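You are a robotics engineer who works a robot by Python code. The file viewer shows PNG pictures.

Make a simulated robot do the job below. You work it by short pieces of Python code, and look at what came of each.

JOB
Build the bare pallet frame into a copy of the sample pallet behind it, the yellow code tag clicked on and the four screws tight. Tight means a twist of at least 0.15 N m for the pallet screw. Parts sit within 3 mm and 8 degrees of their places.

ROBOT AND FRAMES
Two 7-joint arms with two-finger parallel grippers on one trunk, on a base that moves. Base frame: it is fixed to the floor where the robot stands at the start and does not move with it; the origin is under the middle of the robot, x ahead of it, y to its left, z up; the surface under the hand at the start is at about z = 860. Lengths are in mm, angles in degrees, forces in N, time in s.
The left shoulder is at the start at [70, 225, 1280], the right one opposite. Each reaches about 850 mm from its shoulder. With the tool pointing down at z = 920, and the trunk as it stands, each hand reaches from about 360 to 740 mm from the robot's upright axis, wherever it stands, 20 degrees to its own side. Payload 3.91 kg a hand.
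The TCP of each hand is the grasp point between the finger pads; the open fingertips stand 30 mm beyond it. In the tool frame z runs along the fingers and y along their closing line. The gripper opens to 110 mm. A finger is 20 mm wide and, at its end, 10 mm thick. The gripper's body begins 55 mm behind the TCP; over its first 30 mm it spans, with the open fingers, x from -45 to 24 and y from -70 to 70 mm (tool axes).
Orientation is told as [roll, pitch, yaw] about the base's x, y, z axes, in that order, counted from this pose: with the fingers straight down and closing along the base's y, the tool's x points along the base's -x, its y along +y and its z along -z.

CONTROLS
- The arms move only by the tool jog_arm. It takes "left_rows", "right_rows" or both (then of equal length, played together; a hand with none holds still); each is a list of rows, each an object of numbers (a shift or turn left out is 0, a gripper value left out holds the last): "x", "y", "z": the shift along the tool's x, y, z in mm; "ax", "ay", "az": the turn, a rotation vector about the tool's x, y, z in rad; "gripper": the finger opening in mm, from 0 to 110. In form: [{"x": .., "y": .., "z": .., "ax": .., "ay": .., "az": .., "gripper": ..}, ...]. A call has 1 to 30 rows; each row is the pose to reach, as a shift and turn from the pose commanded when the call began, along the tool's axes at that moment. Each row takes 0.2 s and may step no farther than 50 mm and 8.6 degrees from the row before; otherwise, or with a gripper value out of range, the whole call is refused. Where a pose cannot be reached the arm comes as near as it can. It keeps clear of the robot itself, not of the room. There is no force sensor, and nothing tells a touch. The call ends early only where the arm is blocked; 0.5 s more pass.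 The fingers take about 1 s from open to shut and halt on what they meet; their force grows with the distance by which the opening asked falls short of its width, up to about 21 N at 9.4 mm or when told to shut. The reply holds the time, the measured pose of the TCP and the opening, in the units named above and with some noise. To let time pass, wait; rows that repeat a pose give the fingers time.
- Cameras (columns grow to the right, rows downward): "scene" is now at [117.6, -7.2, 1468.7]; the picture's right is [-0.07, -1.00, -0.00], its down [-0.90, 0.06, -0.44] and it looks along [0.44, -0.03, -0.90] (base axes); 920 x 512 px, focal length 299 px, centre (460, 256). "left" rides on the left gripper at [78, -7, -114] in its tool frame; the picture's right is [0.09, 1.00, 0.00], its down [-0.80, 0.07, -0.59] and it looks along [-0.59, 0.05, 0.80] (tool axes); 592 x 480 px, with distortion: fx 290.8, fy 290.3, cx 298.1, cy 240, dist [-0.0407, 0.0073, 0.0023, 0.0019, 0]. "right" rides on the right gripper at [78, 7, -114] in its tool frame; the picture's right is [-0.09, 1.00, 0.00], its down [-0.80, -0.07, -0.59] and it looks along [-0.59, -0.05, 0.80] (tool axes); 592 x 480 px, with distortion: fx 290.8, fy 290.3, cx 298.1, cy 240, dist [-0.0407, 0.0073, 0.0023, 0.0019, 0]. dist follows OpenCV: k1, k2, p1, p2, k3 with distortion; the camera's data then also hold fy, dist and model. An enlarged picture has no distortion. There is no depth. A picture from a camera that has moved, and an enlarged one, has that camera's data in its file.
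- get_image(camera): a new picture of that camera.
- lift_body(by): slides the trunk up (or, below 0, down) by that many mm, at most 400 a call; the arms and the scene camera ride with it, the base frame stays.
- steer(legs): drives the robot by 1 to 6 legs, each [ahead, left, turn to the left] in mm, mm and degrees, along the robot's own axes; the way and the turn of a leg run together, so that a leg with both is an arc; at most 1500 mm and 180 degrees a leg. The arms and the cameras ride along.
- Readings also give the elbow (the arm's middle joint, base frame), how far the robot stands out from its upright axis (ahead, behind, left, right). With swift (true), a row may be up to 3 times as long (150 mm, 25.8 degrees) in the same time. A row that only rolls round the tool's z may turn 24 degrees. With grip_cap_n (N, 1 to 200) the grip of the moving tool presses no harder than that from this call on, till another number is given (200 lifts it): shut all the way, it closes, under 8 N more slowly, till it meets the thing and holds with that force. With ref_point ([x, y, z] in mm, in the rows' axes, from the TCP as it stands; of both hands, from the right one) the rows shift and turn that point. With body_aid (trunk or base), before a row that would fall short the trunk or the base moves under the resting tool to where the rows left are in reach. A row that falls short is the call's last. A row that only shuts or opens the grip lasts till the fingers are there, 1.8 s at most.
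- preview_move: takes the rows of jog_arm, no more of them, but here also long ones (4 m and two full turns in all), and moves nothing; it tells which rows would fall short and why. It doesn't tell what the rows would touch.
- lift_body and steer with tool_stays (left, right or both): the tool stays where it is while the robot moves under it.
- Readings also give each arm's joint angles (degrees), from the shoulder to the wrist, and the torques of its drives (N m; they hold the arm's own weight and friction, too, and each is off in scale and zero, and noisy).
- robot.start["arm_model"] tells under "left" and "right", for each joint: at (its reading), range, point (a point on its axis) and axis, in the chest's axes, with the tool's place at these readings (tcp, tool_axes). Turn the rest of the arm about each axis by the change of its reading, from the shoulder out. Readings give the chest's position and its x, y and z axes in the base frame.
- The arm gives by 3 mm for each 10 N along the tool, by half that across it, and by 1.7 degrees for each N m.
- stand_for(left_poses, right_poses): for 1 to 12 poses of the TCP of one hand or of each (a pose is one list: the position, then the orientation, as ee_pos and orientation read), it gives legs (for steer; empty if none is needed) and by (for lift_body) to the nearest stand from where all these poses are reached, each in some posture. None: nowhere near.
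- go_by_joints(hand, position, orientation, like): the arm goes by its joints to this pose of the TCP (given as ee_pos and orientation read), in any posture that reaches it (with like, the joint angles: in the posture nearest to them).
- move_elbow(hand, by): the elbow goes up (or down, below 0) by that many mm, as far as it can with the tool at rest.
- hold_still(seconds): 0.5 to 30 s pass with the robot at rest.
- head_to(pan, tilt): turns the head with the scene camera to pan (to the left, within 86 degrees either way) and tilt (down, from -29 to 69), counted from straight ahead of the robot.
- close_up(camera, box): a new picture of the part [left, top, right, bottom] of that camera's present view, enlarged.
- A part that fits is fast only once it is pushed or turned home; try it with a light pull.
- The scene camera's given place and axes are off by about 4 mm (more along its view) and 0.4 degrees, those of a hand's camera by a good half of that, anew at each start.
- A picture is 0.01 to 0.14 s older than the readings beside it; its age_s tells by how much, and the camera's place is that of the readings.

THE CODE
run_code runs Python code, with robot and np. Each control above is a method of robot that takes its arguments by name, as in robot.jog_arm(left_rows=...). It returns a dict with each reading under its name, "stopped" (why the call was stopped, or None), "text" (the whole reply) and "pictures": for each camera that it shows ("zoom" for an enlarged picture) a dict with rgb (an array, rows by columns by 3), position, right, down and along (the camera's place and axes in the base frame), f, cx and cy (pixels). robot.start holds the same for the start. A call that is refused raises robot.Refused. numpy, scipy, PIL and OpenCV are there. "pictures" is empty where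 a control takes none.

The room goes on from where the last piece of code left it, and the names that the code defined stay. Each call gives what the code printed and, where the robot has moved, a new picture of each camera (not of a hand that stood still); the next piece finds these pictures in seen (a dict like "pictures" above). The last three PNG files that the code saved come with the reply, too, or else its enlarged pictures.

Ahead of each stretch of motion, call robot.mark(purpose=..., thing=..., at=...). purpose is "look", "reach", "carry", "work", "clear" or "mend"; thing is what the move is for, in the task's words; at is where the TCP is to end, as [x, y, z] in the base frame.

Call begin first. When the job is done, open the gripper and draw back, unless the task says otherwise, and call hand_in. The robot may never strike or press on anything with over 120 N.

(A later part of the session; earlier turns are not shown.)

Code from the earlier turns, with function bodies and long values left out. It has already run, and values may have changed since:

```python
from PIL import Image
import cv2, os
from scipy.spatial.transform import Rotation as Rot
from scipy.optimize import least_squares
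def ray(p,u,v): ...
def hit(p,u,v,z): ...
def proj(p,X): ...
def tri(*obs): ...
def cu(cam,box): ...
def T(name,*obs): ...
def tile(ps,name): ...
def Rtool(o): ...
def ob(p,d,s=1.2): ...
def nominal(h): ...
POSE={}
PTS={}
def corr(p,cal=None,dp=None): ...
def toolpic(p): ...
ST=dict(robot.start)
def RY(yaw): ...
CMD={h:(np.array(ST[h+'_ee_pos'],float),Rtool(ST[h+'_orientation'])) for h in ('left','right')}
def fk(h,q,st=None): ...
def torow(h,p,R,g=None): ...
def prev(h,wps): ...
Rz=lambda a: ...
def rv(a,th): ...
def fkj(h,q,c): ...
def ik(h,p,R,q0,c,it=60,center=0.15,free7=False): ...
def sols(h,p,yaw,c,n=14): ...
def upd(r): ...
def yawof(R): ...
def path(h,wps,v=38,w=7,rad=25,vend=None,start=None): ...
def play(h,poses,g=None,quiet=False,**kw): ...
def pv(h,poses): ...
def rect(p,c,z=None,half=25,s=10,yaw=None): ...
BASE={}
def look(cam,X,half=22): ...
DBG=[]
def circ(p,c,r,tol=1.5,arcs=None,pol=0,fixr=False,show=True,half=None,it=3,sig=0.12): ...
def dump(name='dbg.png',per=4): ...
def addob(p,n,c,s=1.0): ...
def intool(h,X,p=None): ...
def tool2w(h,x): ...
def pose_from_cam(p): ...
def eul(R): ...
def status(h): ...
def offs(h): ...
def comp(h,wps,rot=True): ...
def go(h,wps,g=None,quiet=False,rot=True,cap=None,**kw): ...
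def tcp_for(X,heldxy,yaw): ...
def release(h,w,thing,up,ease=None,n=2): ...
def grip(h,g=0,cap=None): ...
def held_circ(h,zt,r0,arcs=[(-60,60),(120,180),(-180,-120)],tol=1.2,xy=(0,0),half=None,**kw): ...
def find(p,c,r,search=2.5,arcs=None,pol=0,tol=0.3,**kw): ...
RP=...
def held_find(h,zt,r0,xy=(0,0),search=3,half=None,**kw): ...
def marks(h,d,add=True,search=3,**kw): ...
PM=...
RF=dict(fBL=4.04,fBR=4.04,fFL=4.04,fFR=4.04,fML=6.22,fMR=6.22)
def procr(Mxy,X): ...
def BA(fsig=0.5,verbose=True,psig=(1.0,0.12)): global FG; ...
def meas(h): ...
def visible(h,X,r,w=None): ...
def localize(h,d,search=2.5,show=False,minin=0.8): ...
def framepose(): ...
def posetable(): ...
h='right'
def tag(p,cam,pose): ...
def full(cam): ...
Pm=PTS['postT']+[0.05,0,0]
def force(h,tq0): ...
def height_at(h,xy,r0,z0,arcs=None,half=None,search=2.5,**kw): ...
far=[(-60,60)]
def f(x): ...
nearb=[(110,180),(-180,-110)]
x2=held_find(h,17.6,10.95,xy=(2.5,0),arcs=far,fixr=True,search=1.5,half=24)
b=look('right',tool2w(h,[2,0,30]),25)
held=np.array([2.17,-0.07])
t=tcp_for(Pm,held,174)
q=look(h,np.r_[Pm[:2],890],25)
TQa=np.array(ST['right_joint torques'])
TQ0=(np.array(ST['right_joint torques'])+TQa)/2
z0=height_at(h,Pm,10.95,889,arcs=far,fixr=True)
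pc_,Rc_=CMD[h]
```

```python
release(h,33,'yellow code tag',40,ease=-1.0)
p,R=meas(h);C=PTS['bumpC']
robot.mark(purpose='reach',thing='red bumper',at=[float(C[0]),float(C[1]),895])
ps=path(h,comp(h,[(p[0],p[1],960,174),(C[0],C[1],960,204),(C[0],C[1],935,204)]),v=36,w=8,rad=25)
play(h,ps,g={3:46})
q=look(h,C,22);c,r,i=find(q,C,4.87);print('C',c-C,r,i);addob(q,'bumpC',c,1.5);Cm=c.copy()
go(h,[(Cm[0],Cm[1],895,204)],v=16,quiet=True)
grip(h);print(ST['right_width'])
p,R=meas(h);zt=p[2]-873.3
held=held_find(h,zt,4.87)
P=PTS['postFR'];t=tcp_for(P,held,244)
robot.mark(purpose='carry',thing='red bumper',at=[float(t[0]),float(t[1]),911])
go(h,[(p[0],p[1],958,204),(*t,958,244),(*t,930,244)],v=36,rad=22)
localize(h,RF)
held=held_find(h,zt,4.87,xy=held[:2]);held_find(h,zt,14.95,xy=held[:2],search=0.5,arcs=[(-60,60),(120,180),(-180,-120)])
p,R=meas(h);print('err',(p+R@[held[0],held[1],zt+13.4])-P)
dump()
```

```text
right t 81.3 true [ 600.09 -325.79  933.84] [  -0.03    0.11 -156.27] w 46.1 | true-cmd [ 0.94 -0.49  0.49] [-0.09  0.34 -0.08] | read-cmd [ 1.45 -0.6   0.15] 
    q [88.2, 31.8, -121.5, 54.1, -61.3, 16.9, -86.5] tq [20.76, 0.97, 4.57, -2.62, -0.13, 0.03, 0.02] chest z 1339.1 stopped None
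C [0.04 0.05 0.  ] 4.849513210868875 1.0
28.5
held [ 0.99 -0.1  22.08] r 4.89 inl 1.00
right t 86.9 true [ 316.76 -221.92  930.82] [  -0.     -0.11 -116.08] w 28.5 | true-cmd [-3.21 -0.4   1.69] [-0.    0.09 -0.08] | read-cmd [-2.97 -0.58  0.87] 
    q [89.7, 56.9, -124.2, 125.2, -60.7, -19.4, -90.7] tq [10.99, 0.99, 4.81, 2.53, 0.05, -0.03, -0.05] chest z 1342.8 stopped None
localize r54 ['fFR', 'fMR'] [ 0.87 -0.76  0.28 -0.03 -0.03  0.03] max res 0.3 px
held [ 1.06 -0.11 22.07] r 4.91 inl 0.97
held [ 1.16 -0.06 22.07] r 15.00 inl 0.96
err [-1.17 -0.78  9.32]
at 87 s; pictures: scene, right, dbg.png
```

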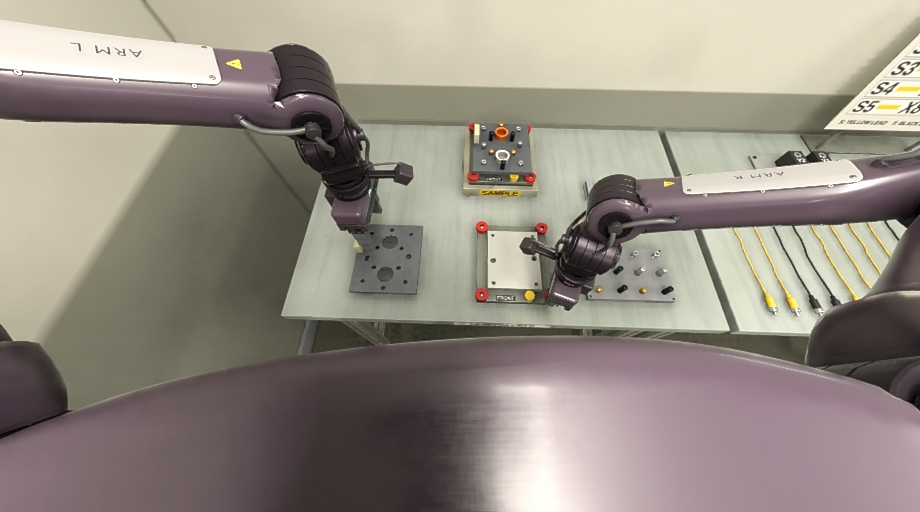

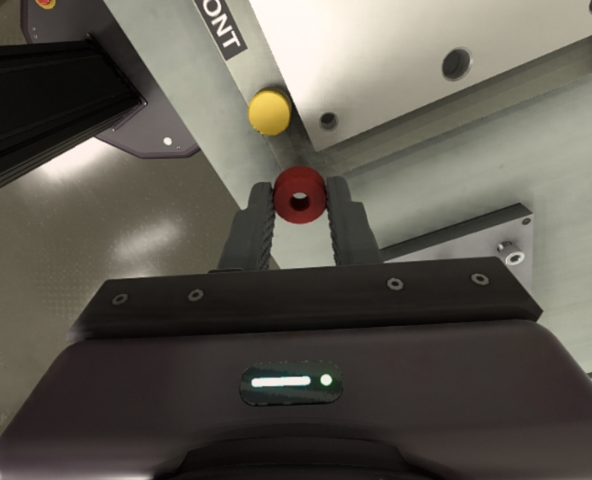

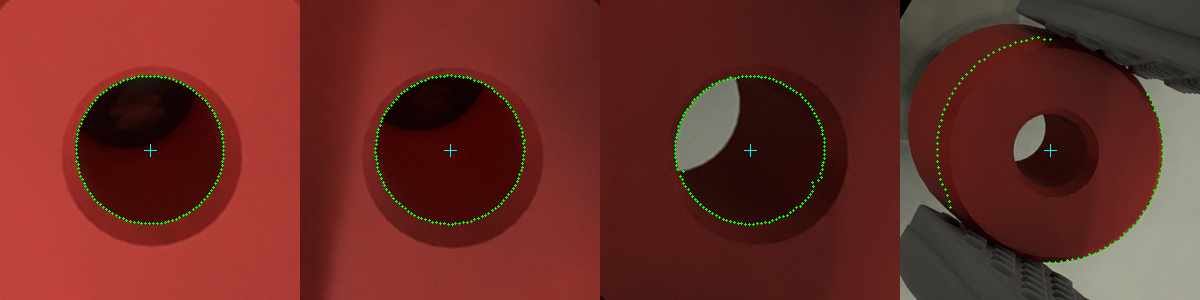

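```python
t=tcp_for(P,held,244);zs=911;TQ0=np.array(ST['right_joint torques'])
go(h,[(*t,924,244),(*t,zs-4,244)],v=6,rad=3,quiet=True)
localize(h,RF);status(h);print(force(h,TQ0))
x=held_find(h,zt,4.87,xy=held[:2],half=22);print(tool2w(h,x));dump()
p,R=meas(h)
if p[2]<912.5:
    release(h,46,'red bumper',40,ease=3.5)
    d1=PTS['d1'];robot.mark(purpose='reach',thing='dowel',at=[float(d1[0]),float(d1[1]),965])
    ps=path(h,comp(h,[(p[0],p[1],965,244),(d1[0],d1[1],965,219)]),v=34,w=8,rad=25)
    play(h,ps,g={4:24})
    BA()
```

```text
localize r55 ['fFR', 'fMR'] [ 0.42 -0.09 -0.13 -0.   -0.01  0.01] max res 0.1 px
right t 88.4 true [ 319.11 -221.84  911.1 ] [  -0.1    -0.33 -115.99] w 28.2 | true-cmd [-2.02 -1.03  6.08] [-0.29  0.3  -0.05] | read-cmd [-1.23 -1.08  5.79] 
    q [86.6, 55.0, -124.8, 121.7, -57.8, -20.5, -92.6] tq [7.88, -0.26, 3.81, 0.92, 1.44, -0.04, -0.04] chest z 1343.7 stopped None
[-3.28 -4.95 17.53]
held [ 0.79 -0.09 22.08] r 4.91 inl 0.97
[ 319.28 -221.19  889.02]
right t 93.5 true [ 365.34 -444.53  963.73] [  -0.19    0.04 -140.92] w 24.6 | true-cmd [ 0.21 -0.45 -0.25] [-0.02  0.35  0.14] | read-cmd [ 1.47 -0.22 -1.08] 
    q [95.2, 86.1, -117.5, 105.4, -67.9, -5.4, -111.1] tq [8.22, -1.09, 6.82, 0.75, -0.01, -0.01, 0.04] chest z 1342.9 stopped None
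cost 52.3 839 FG [ 1.2  30.18  9.78]
scene [ 2.05 -0.01  5.66  0.08  0.3   0.38  0.37]
left [ 1.72  1.32  5.15 -0.07 -0.07 -0.02  0.15]
right [-1.3   2.34 -0.44 -0.15  0.05 -0.17 -0.15]
at 94 s; pictures: scene, right, dbg.png
```

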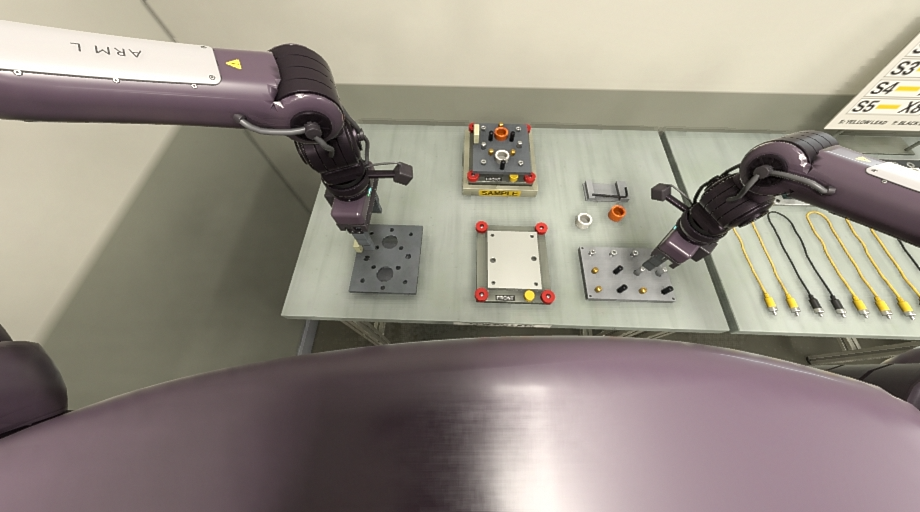

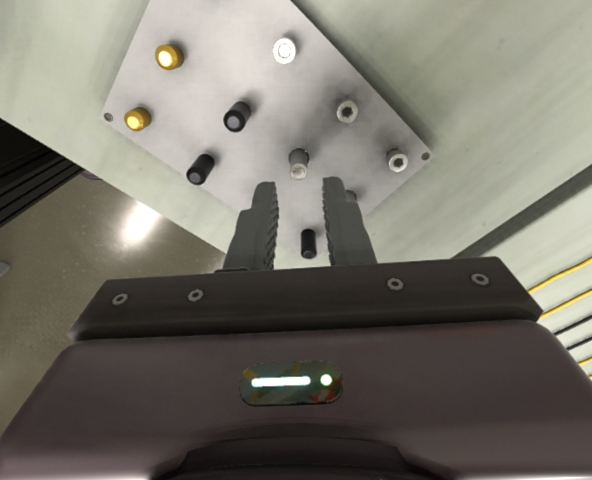

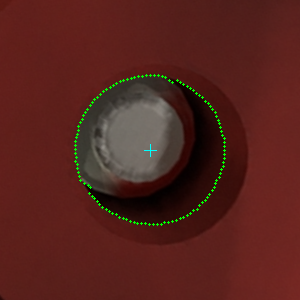

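```python
h='left';P0R={'P0'+k:v for k,v in RP.items()}
localize(h,P0R);status(h)
for n in ('P0bushB','P0bushF'):
    height_at(h,PTS[n],18.3,883,arcs=[(-50,50)],fixr=True,search=1.5)
height_at(h,PTS['P0fc'],4.8,883,arcs=[(-50,50)],fixr=True,search=1.5)
print('top',PTS['P0bushB'][2])
# outer edge, from the scene camera: front face of the plate
q=look('scene',PTS['P0cFR'],20);Image.fromarray(q['rgb']).save('e.png');print(proj(corr(q),PTS['P0cFR']),[proj(corr(q),PTS['P0cFR']-[0,0,d]) for d in (8,10,12)])
def platepose(pre):
    ns=[n for n in PM if pre+n in PTS];c,a,_=procr(np.array([PM[n] for n in ns],float),np.array([PTS[pre+n][:2] for n in ns]));return np.r_[c,PTS[pre+ns[0]][2]],a
PC,PY=platepose('P0');FC,FY=framepose();print(PC,PY,FC,FY)
G=PC+Rz(PY)@[-2,0,0];GF=FC+Rz(FY)@[-2,0,0]
print(pv(h,path(h,[(G[0],G[1],914,PY+90),(G[0],G[1],950,PY+90),(GF[0],GF[1],950,FY+90),(GF[0],GF[1],920,FY+90)])))
dump()
```

```text
localize l57 ['P0sBR', 'P0sFR', 'P0sFL', 'P0dR', 'P0dL', 'P0pBR', 'P0pFR', 'P0pBL', 'P0pFL', 'P0bc', 'P0fc', 'P0bushB', 'P0bushF'] [-0.05 -0.1   0.35  0.    0.   -0.02] max res 0.3 px
left t 93.5 true [ 441.33  138.54 1046.22] [-0.25  0.23 83.52] w 74.6 | true-cmd [-1.62  3.26  2.06] [-0.08  0.08 -0.06] | read-cmd [-0.65  2.23  1.25] 
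    q [111.1, 33.3, -122.4, 110.5, -64.4, 9.3, -112.1] tq [16.06, -1.55, 5.23, -1.77, 0.07, -0.09, 0.0] chest z 1342.9 stopped None
height 884.98 side 0.00 r 18.17 inl 0.91
height 884.97 side 0.06 r 18.17 inl 0.88
height 884.68 side 0.04 r 4.77 inl 1.00
top 892.2572598054791
[462.35 256.38] [array([465.31, 263.91]), array([466.04, 265.77]), array([466.77, 267.62])]
[442.41 137.29 892.27] -6.146515315448787 [ 416.12 -156.83  890.98] -6.209047399593618
every row is in reach
at 94 s; pictures: scene, e.png, dbg.png
```

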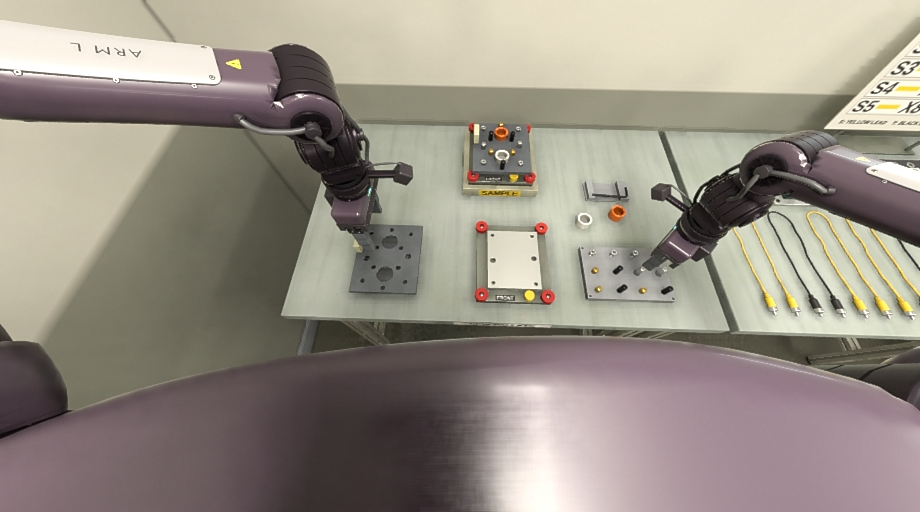

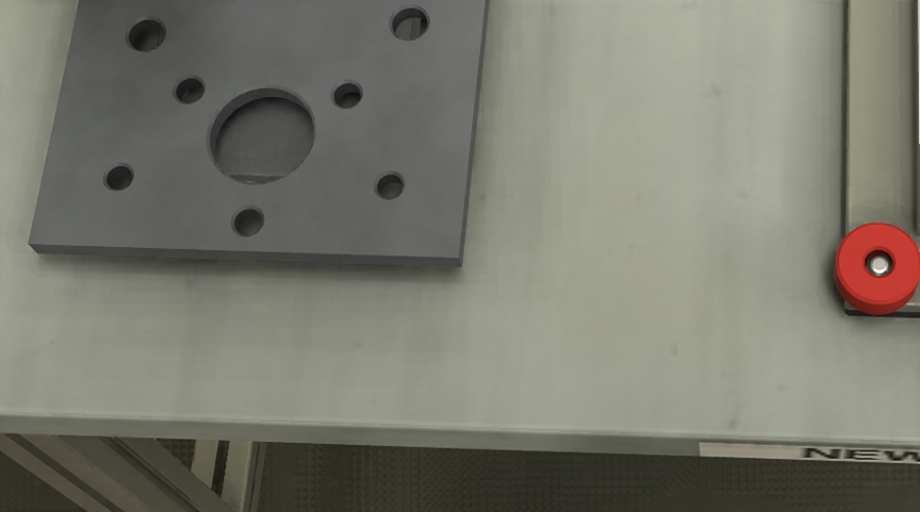

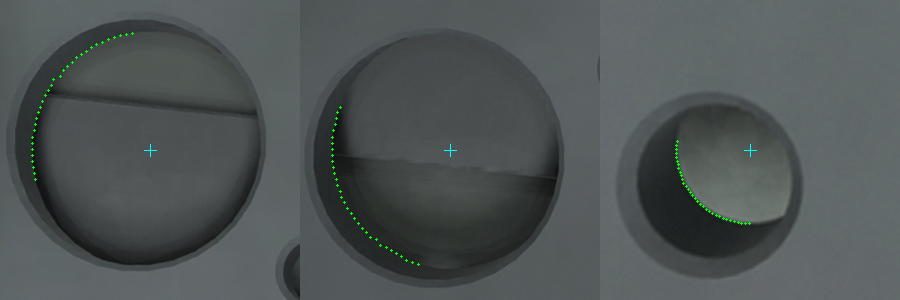

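```python
robot.mark(purpose='reach',thing='plate',at=[float(G[0]),float(G[1]),916])
go(h,[(G[0],G[1],950,PY+90),(G[0],G[1],918,PY+90)],v=22,rad=10)
localize(h,P0R);status(h);print('err',meas(h)[0]-G)
```

```text
left t 95.6 true [440.01 136.72 918.87] [ 0.   -0.06 84.05] w 74.6 | true-cmd [-2.03  2.48  2.93] [-0.02  0.08  0.14] | read-cmd [-1.84  1.46  2.26] 
    q [93.2, 28.6, -125.7, 99.1, -55.5, -2.4, -117.2] tq [16.5, -0.03, 5.19, -0.13, 0.14, -0.15, 0.03] chest z 1340.7 stopped None
localize l58 ['P0sBR', 'P0sFR', 'P0dR', 'P0pBR', 'P0pFR', 'P0pBL', 'P0pFL', 'P0bc'] [-0.05 -0.02 -1.22 -0.03  0.   -0.05] max res 0.5 px
left t 95.6 true [440.01 136.64 917.61] [-0.   -0.03 84.  ] w 74.6 | true-cmd [-2.03  2.4   1.67] [-0.05  0.08  0.09] | read-cmd [-1.84  1.46  2.26] 
    q [93.2, 28.6, -125.7, 99.1, -55.5, -2.4, -117.2] tq [16.5, -0.03, 5.19, -0.13, 0.14, -0.15, 0.03] chest z 1340.7 stopped None
err [-0.41 -0.87 25.34]
at 96 s; pictures: scene, left, 383_zoom.png, 384_zoom.png, 385_zoom.png
```

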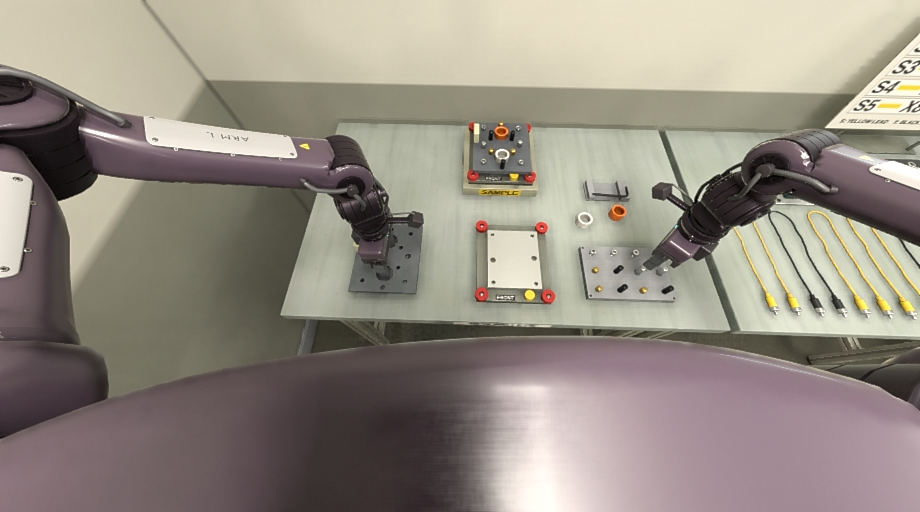

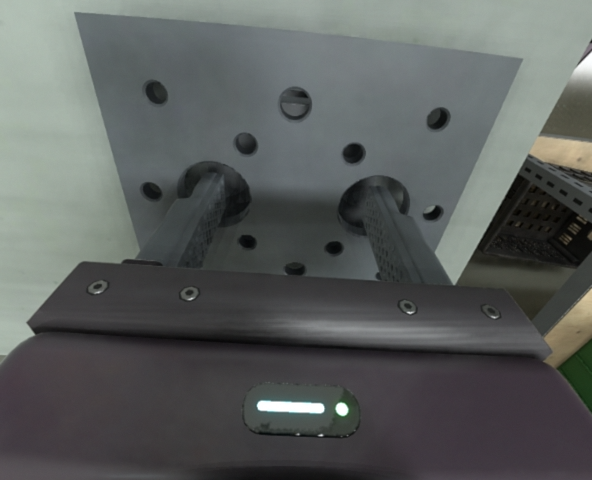

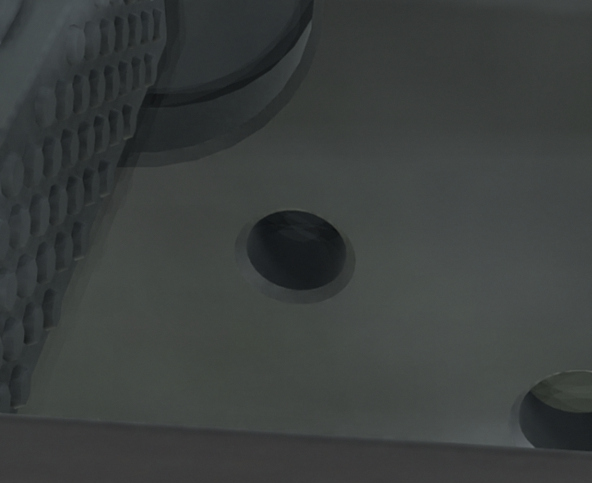

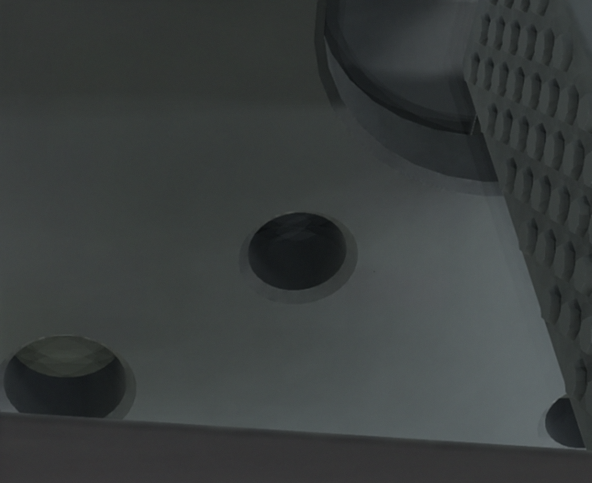

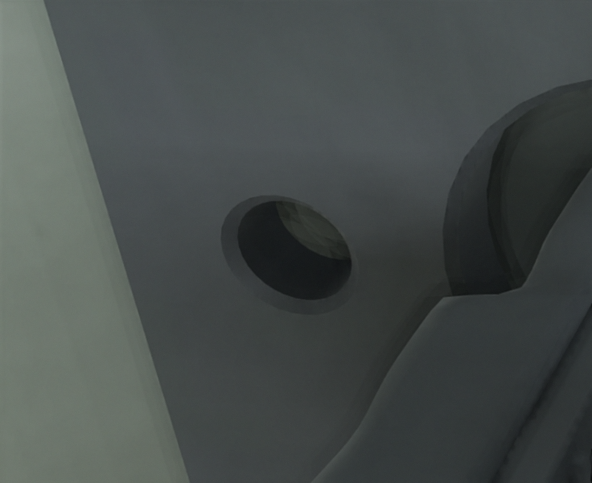

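```python
def plate_in_tool(h,init,names=None,show=False,search=2.5,quiet=False):
    """6-dof pose (origin at the hole-edge level, axes) of the plate in the tool frame"""
    t,R=meas(h);c0_,R0_=init;got=[]
    for n in names or PM:
        X=t+R@(c0_+R0_@np.r_[PM[n],0])
        if not visible(h,X,RP[n]+0.8):continue
        q=look(h,X,RP[n]+9);c,r,i=find(q,X,RP[n],search=search,show=show)
        if i>0.75 and abs(r-RP[n])<0.2:got.append((corr(q),n,proj(corr(q),c)))
    def f(x):
        Rr=Rot.from_rotvec(np.radians(x[3:])).as_matrix()@R0_
        return np.concatenate([proj(q,t+R@(c0_+x[:3]+Rr@np.r_[PM[n],0]))-uv for q,n,uv in got]+[x/20])
    s=least_squares(f,np.zeros(6),loss='soft_l1');x=s.x
    if not quiet:print('plate in tool',[g[1] for g in got],'change',x,'res %.2f'%np.abs(s.fun[:-6]).max())
    return c0_+x[:3],Rot.from_rotvec(np.radians(x[3:])).as_matrix()@R0_
go(h,[(G[0],G[1],915.6,PY+90)],quiet=True);TQa=np.array(ST['left_joint torques'])
grip(h,0);print(ST['left_width']);status(h)
t_,R_=meas(h);PIT=plate_in_tool(h,(R_.T@(PC-t_),R_.T@Rz(PY)));print(PIT[0],Rot.from_matrix(R_@PIT[1]).as_euler('xyz',degrees=True))
robot.mark(purpose='carry',thing='plate',at=[float(GF[0]),float(GF[1]),924])
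pc_,Rc_=CMD[h]
play(h,path(h,[(*(pc_+[0,0,22]),Rc_)],v=7));print('force',force(h,TQa))
PIT2=plate_in_tool(h,PIT)
```

```text
52.4
left t 97.4 true [440.27 138.35 916.44] [-0.01 -0.   83.93] w 52.4 | true-cmd [-2.18  3.24  2.51] [-0.05  0.07  0.17] | read-cmd [-1.85  2.79  1.27] 
    q [93.0, 28.6, -125.8, 98.8, -55.4, -2.4, -117.5] tq [16.42, -0.82, 4.95, 0.07, 0.11, -0.12, 0.03] chest z 1340.7 stopped None
plate in tool ['sBR', 'sFR', 'dR', 'bc', 'fc', 'pBR', 'pFL', 'pFR'] change [-0.24  0.13 -0.47 -0.02  0.04  0.03] res 1.10
[ 0.59 -2.1  23.69] [-0.04  0.02 -6.17]
left t 98.9 true [441.47 137.66 937.61] [ 0.04  0.02 83.98] w 52.4 | true-cmd [-0.98  2.55  1.68] [-0.07  0.12  0.21] | read-cmd [-0.75  1.59  1.37] 
    q [95.7, 29.9, -124.6, 101.2, -57.7, -1.1, -116.5] tq [18.32, -0.44, 6.02, -0.41, 0.04, -0.06, -0.05] chest z 1340.6 stopped None
force [-0.37 -1.41 -5.  ]
plate in tool ['sBR', 'sFR', 'dR', 'bc', 'fc', 'pBR', 'pFL', 'pFR'] change [-0.    0.01  0.01  0.03  0.02  0.01] res 1.12
at 99 s; pictures: scene, left, 405_zoom.png, 406_zoom.png, 407_zoom.png
```

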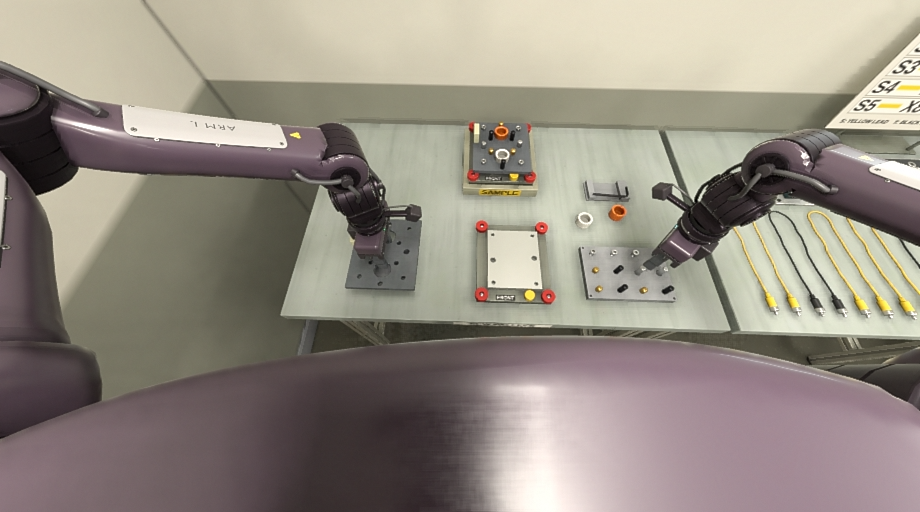

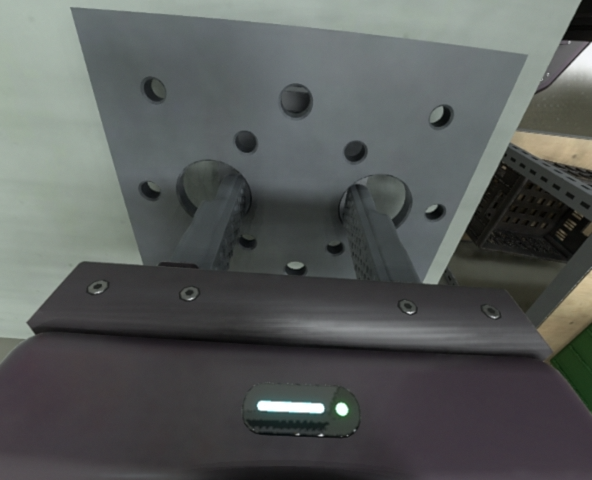

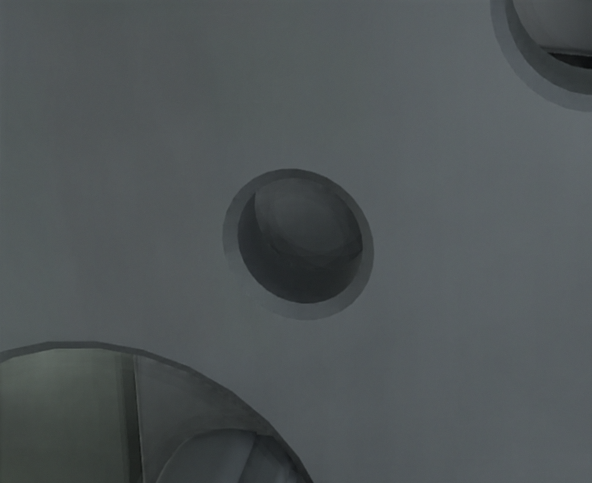

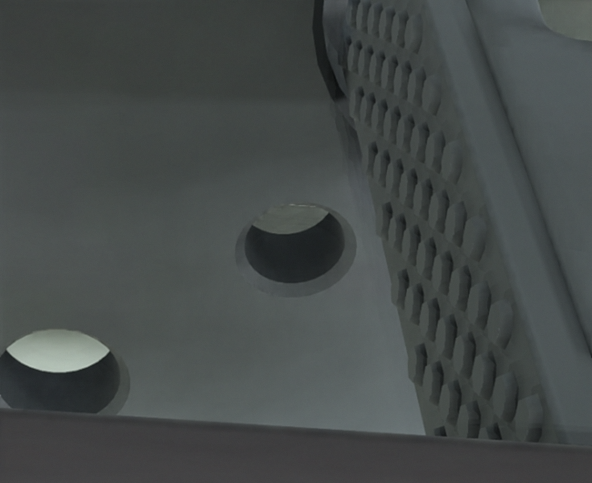

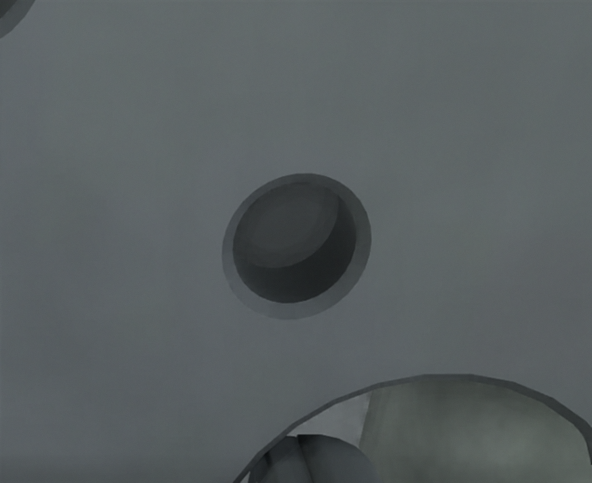

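```python
PIT=PIT2
def tcp_for_plate(PIT,zedge):
    R=Rz(FY)@PIT[1].T;return np.r_[FC[:2],zedge]-R@PIT[0],R
pT,RT=tcp_for_plate(PIT,892+8.4+4.5);print(pT,eul(RT))
p,R=meas(h)
go(h,[(p[0],p[1]-15,950,RT),(pT[0],pT[1],950,RT),(*pT,RT)],v=26,rad=20)
PIT=plate_in_tool(h,PIT)
t_,R_=meas(h);print('plate at',t_+R_@PIT[0]-FC,Rot.from_matrix(R_@PIT[1]).as_euler('xyz',degrees=True))
ims=[]
for n in ('fBR','fMR','fFR'):
    q=look(h,PTS[n],14);im=rect(q,PTS[n],half=10,s=20).copy();cv2.circle(im,(200,200),int(RF[n]*20),(0,255,0),1);ims.append(im)
tile(ims,'holes.png')
```

```text
[ 414.1  -156.04  928.6 ] [ 0.   -0.06 83.9 ]
left t 102.3 true [ 413.75 -156.73  929.95] [-0.16 -0.15 83.56] w 52.4 | true-cmd [-1.33  1.86  3.03] [ 0.   -0.05 -0.13] | read-cmd [-1.18  0.79  2.68] 
    q [83.6, -20.3, -114.2, 60.9, -67.6, 4.7, -103.0] tq [17.04, -3.38, 5.56, -0.84, 0.07, -0.18, 0.03] chest z 1339.1 stopped None
plate in tool ['sBR', 'sFR', 'dR', 'bc', 'fc', 'pBR', 'pFR'] change [-0.    0.    0.01 -0.02 -0.01 -0.01] res 0.31
plate at [-0.29 -0.67 15.27] [ 0.1  -0.14 -6.54]
at 102 s; pictures: scene, left, holes.png
```

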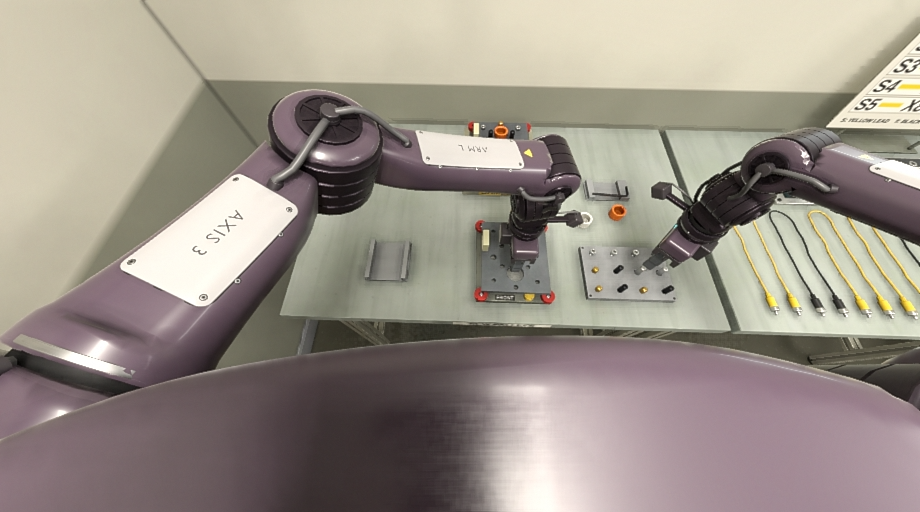

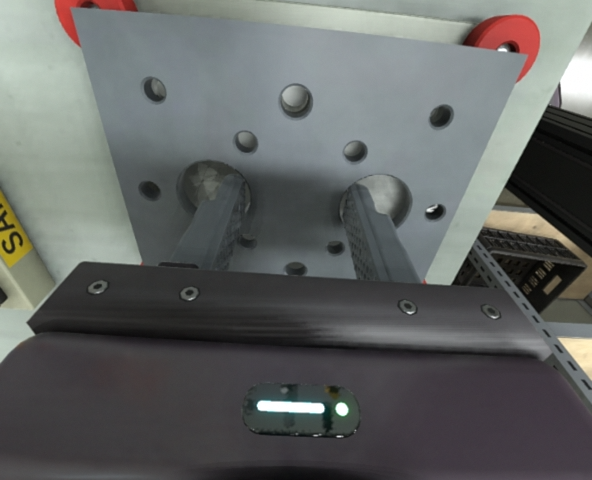

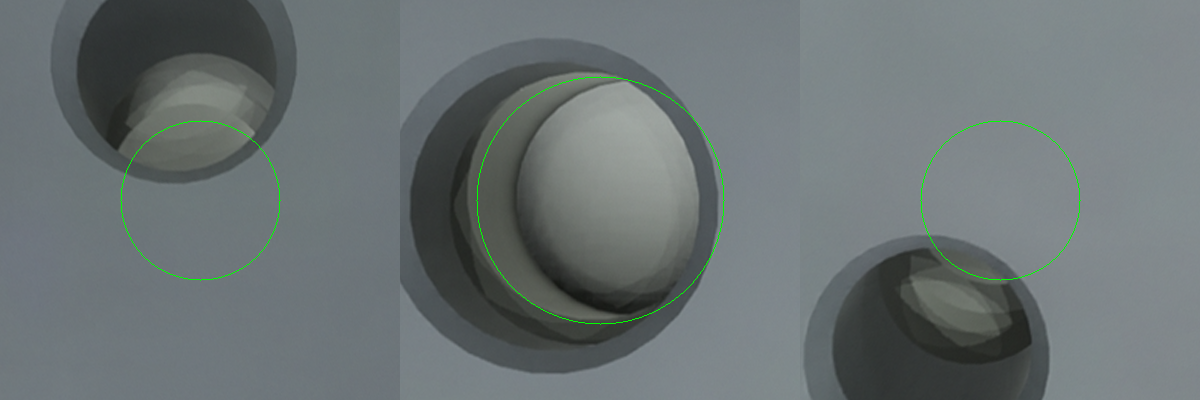

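```python
def stretch(im,lo=1,hi=99.5):
    g=im.astype(np.float32);a,b=np.percentile(g,lo),np.percentile(g,hi);return np.clip((g-a)/(b-a)*255,0,255).astype(np.uint8)
def holesview(h,names,name='holes.png'):
    ims=[]
    for n in names:
        q=look(h,PTS[n],12);im=stretch(rect(q,PTS[n],half=8,s=25)).copy()
        for a in np.radians(np.arange(0,360,10)):
            for r_ in (RF[n],):cv2.circle(im,(int(round(199.5+r_*25*np.cos(a))),int(round(199.5+r_*25*np.sin(a)))),1,(0,255,0),-1)
        ims.append(im)
    tile(ims,name)
holesview(h,('fBR','fMR','fFR'))
q=look(h,PTS['fMR'],12);c,r,i=find(q,PTS['fMR'],6.22,arcs=[(-75,75)],search=1,fixr=True);print(c-PTS['fMR'],r,i)
for n in ('fBR','fFR'):
    q=look(h,PTS[n],12);c,r,i=find(q,PTS[n],4.04,arcs=[(-35,35)],search=0.8,fixr=True);print(n,c-PTS[n],r,i)
dump()
```

```text
[0.3  0.47 0.  ] 6.2199677456941105 0.9215686274509803
fBR [0.77 0.46 0.  ] 4.039972525450008 0.8260869565217391
fFR [-0.17  0.22  0.  ] 4.040011923811427 0.8260869565217391
at 102 s; pictures: holes.png, dbg.png
```

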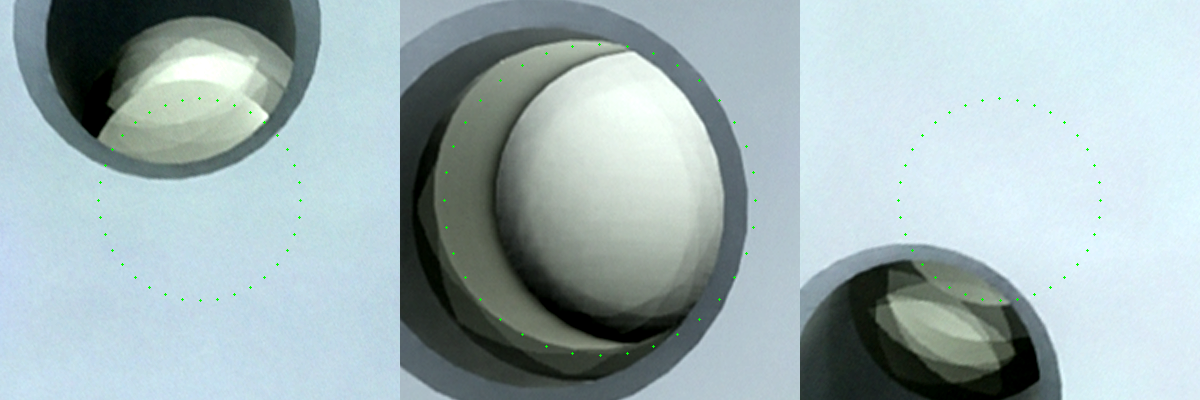

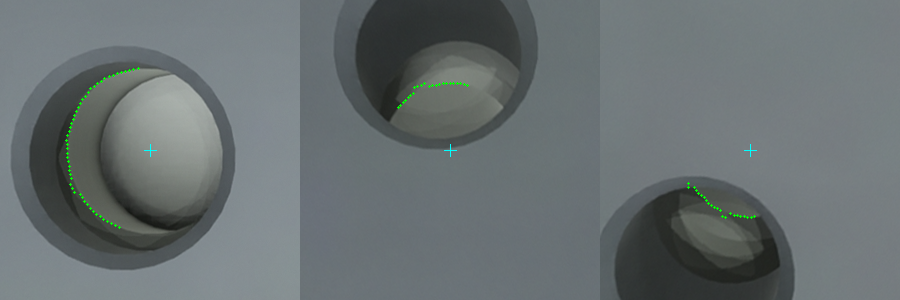

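```python
def pose_by(h,d,sig=3.):
    """d: {name: observed centre on the name's level}"""
    b=BASE[h];key=b['pose'];uv={n:proj(corr(b),c) for n,c in d.items()}
    f=lambda x:np.concatenate([(proj(corr(b,None,x),PTS[n])-uv[n])*6/sig for n in d]+[x/np.repeat((1.0,0.12),3)])
    s=least_squares(f,POSE.get(key,np.zeros(6)));POSE[key]=s.x;print('pose',s.x,'res',np.abs(s.fun[:-6]).max()*sig)
def plate_err(h,PIT):
    t_,R_=meas(h);e=t_+R_@PIT[0]-FC;a=Rot.from_matrix(R_@PIT[1]).as_euler('xyz',degrees=True)-[0,0,FY];print('plate err',e,a);return e,a
pose_by(h,dict(fBR=PTS['fBR']+[0.77,0.3,0],fMR=PTS['fMR']+[0.3,0.47,0],fFR=PTS['fFR']+[-0.17,0.22,0]))
plate_err(h,PIT);TQ0=np.array(ST['left_joint torques'])
pT,RT=tcp_for_plate(PIT,892+8.4-1.0)
go(h,[(pT[0],pT[1],pT[2]+4,RT),(*pT,RT)],v=2.5,rad=1);print(force(h,TQ0))
PIT=plate_in_tool(h,PIT);plate_err(h,PIT)
holesview(h,('fBR','fMR','fFR'))
q=look(h,PTS['fMR'],12);c,r,i=find(q,PTS['fMR'],6.22,arcs=[(-75,75)],search=1.5,fixr=True);print(c-PTS['fMR'],r,i)
for n in ('fBR','fFR'):
    q=look(h,PTS[n],12);c,r,i=find(q,PTS[n],4.04,arcs=[(-40,40)],search=1.2,fixr=True);print(n,c-PTS[n],r,i)
dump()
```

```text
pose [-0.24 -0.12 -0.98 -0.01  0.02 -0.03] res 2.0097186876585624
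plate err [-0.53 -0.81 14.27] [ 0.09 -0.12 -0.36]
left t 103.5 true [ 414.6  -155.67  924.85] [-0.02 -0.06 83.95] w 52.4 | true-cmd [-1.06  2.09  3.78] [ 0.   -0.04 -0.1 ] | read-cmd [-1.26  1.76  2.83] 
    q [83.0, -20.4, -114.6, 59.8, -67.2, 5.0, -103.4] tq [15.19, -2.66, 4.17, -1.55, 0.29, -0.11, -0.03] chest z 1339.1 stopped None
[-1.86  0.97  7.23]
plate in tool ['sBR', 'dR', 'bc', 'fc', 'pBR', 'pFL', 'pFR'] change [-0.02  0.    0.01 -0.01  0.06 -0.02] res 0.29
plate err [ 0.51  0.39 10.15] [-0.05  0.01  0.08]
[0.89 1.01 0.  ] 6.220367528033681 0.7058823529411765
fBR [1.75 0.82 0.  ] 4.040117069433425 0.8888888888888888
fFR [-0.11  0.11  0.  ] 4.039988258165156 1.0
at 104 s; pictures: scene, left, holes.png, dbg.png
```

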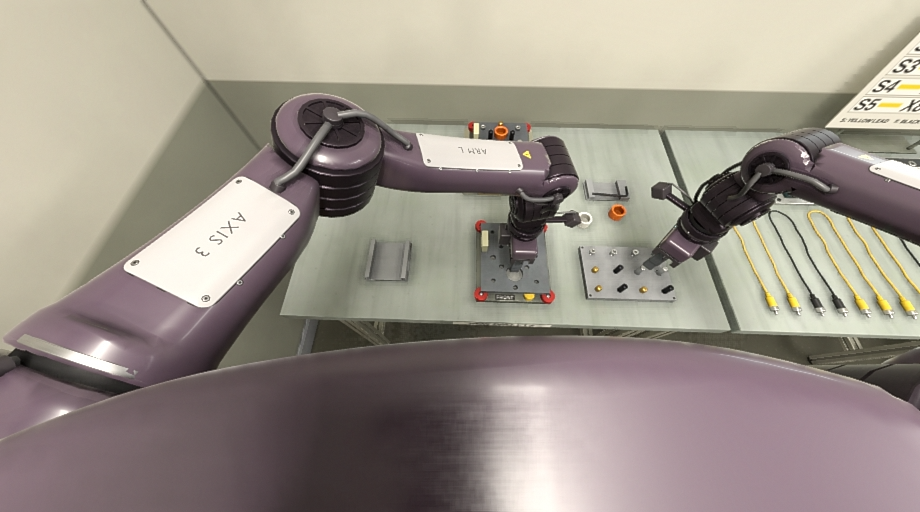

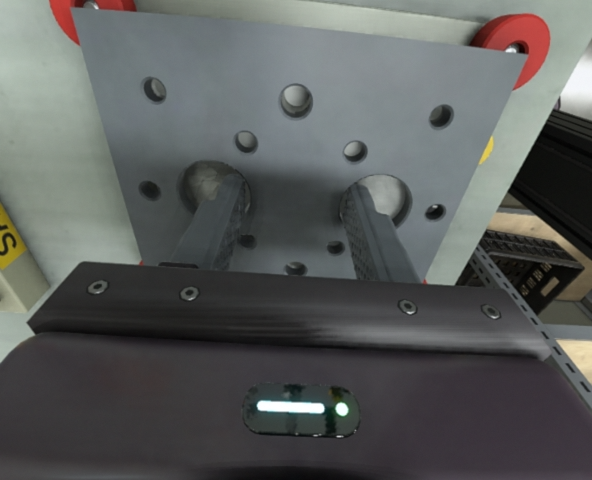

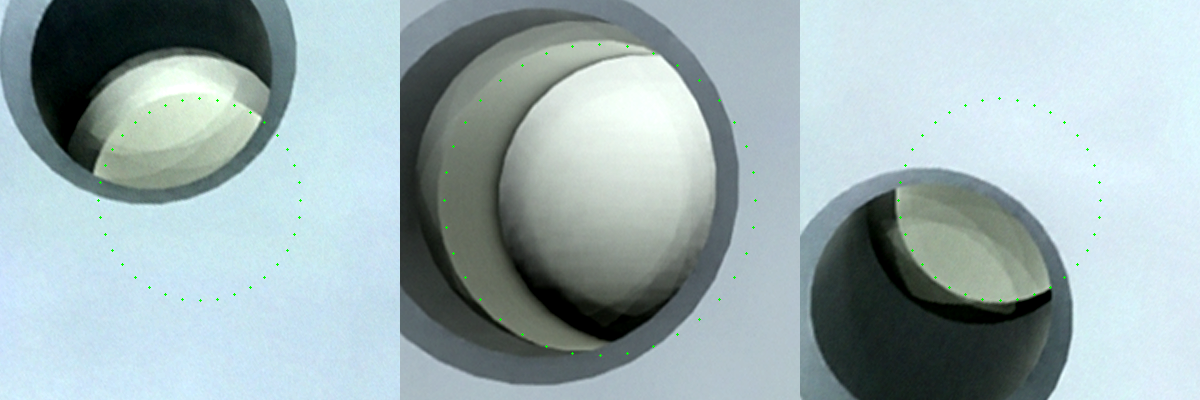

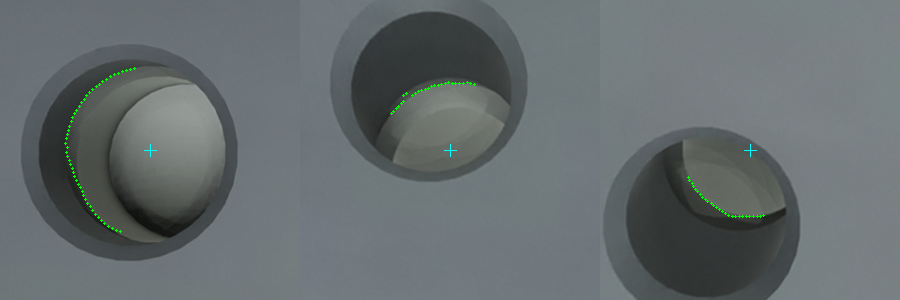

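```python
pc_,Rc_=CMD[h];d=np.array([-0.42,-0.25,0])
play(h,[(pc_+d+[0,0,1.6],Rc_),(pc_+d+[0,0,0.2],Rc_)]);print(force(h,TQ0))
PIT=plate_in_tool(h,PIT);plate_err(h,PIT)
holesview(h,('fBR','fMR','fFR'))
```

```text
left t 104.1 true [ 414.39 -155.75  924.86] [-0.02 -0.08 83.95] w 52.4 | true-cmd [-0.84  2.26  3.59] [ 0.03 -0.03 -0.09] | read-cmd [-1.04  1.91  2.63] 
    q [83.1, -20.3, -114.6, 60.1, -67.3, 4.9, -103.2] tq [14.53, -1.85, 4.12, 0.19, -0.14, -0.07, 0.11] chest z 1339.2 stopped None
[ 1.1  -2.28  5.45]
plate in tool ['sBR', 'sFR', 'dR', 'bc', 'fc', 'pBR', 'pFL', 'pFR'] change [ 0.    0.   -0.03  0.    0.05 -0.01] res 0.33
plate err [ 0.3   0.32 10.19] [-0.07  0.01  0.09]
at 104 s; pictures: scene, holes.png
```

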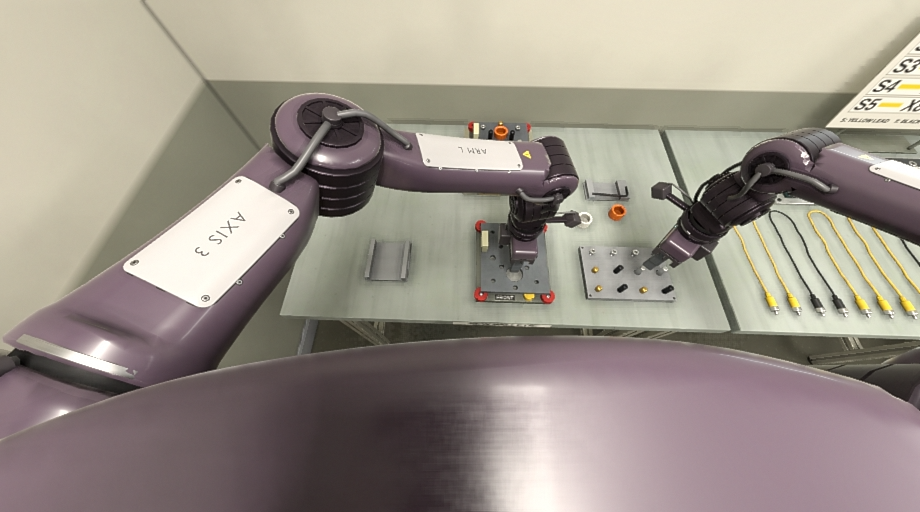

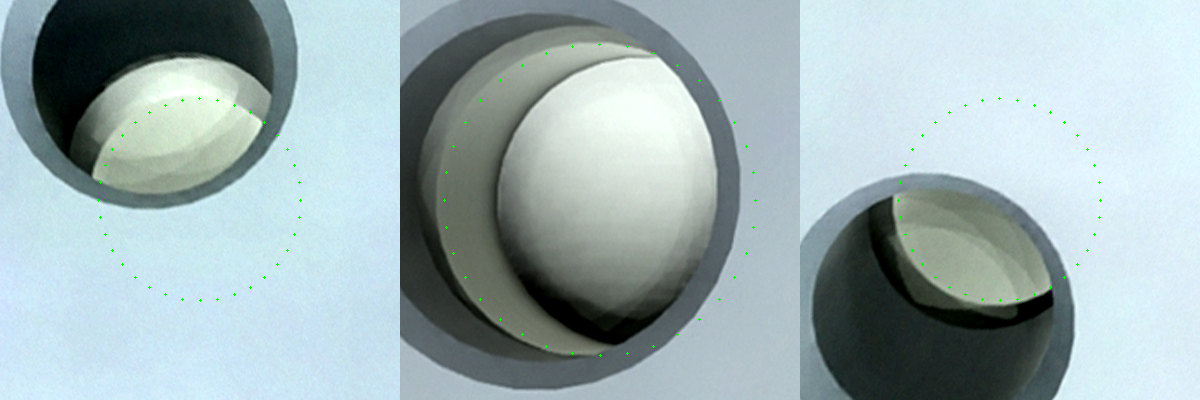

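```python
pc_,Rc_=CMD[h];d=np.array([-0.45,-0.25,0])
play(h,[(pc_+d+[0,0,2.5],Rc_),(pc_+d+[0,0,1.5],Rc_),(pc_+d+[0,0,0],Rc_)]);print(force(h,TQ0))
PIT=plate_in_tool(h,PIT);plate_err(h,PIT)
holesview(h,('fBR','fMR','fFR'))
```

```text
left t 104.9 true [ 414.24 -156.47  923.87] [-0.   -0.1  83.95] w 52.4 | true-cmd [-0.54  1.78  2.6 ] [ 0.04 -0.02 -0.1 ] | read-cmd [-0.29  0.46  1.83] 
    q [83.0, -20.3, -114.6, 60.1, -67.3, 4.8, -103.1] tq [14.21, -2.75, 4.52, 0.38, 0.18, -0.05, 0.16] chest z 1339.2 stopped None
[ 1.48 -0.64  6.  ]
plate in tool ['sBR', 'sFR', 'dR', 'bc', 'fc', 'pBR', 'pFL', 'pFR'] change [-0.   -0.    0.   -0.    0.01 -0.01] res 0.35
plate err [ 0.15 -0.39  9.2 ] [-0.07  0.03  0.1 ]
at 105 s; pictures: scene, holes.png
```

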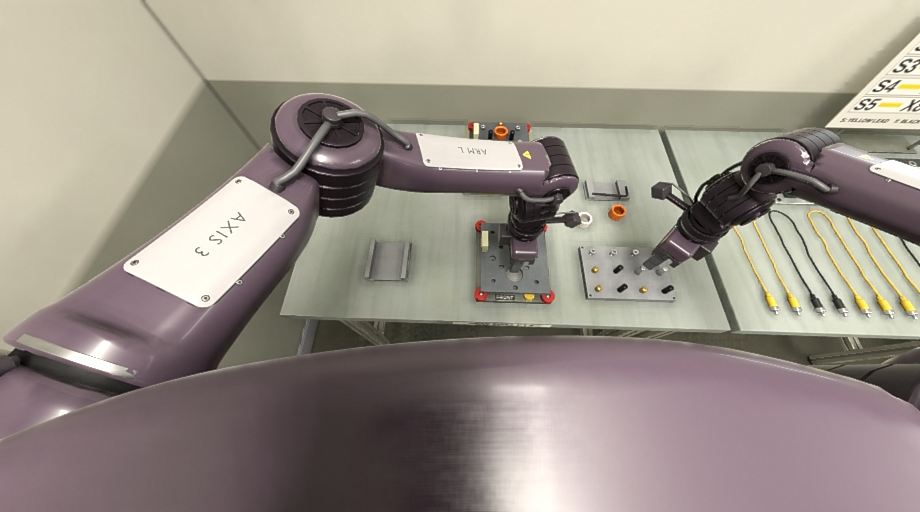

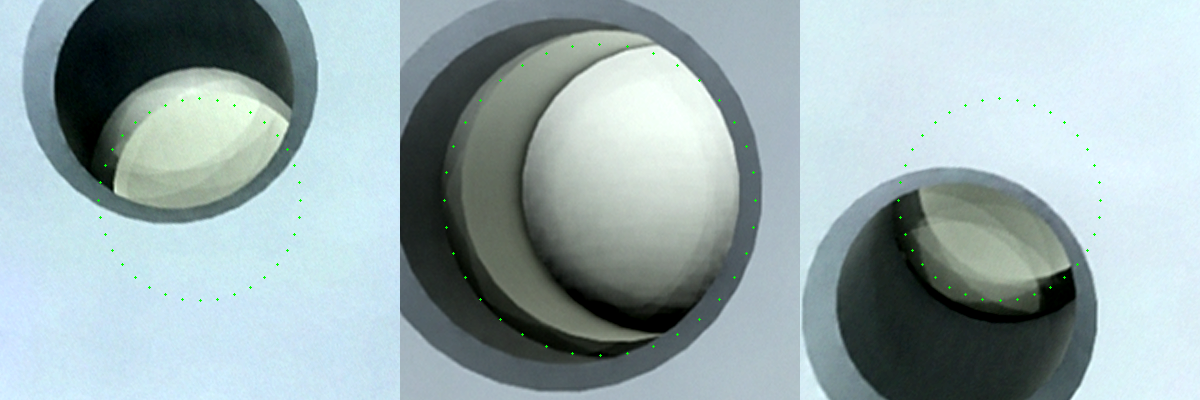

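```python
release(h,72,'plate',60,ease=0.5)
p,R=meas(h)
robot.mark(purpose='clear',thing='plate',at=[430,230,1040])
ps=path(h,comp(h,[(p[0],p[1],985,84),(430,230,1040,84)]),v=40,rad=25)
play(h,ps,g={5:110})
sc=full('scene');S1=look('scene',FC+[0,0,5],110);Image.fromarray(S1['rgb']).save('s.png')
h='right'
q=look(h,PTS['d1'],25);Image.fromarray(q['rgb']).save('d.png')
```

```text
left t 109.3 true [ 432.8   229.92 1039.62] [-0.14 -0.16 83.92] w 109.7 | true-cmd [1.48 2.36 1.53] [ 0.27 -0.08 -0.17] | read-cmd [1.48 1.43 1.21] 
    q [108.2, 51.3, -120.0, 113.5, -71.0, 4.1, -126.2] tq [13.82, -2.48, 5.41, -1.0, 0.09, -0.21, 0.08] chest z 1339.7 stopped None
at 109 s; pictures: scene, left, s.png, d.png
```

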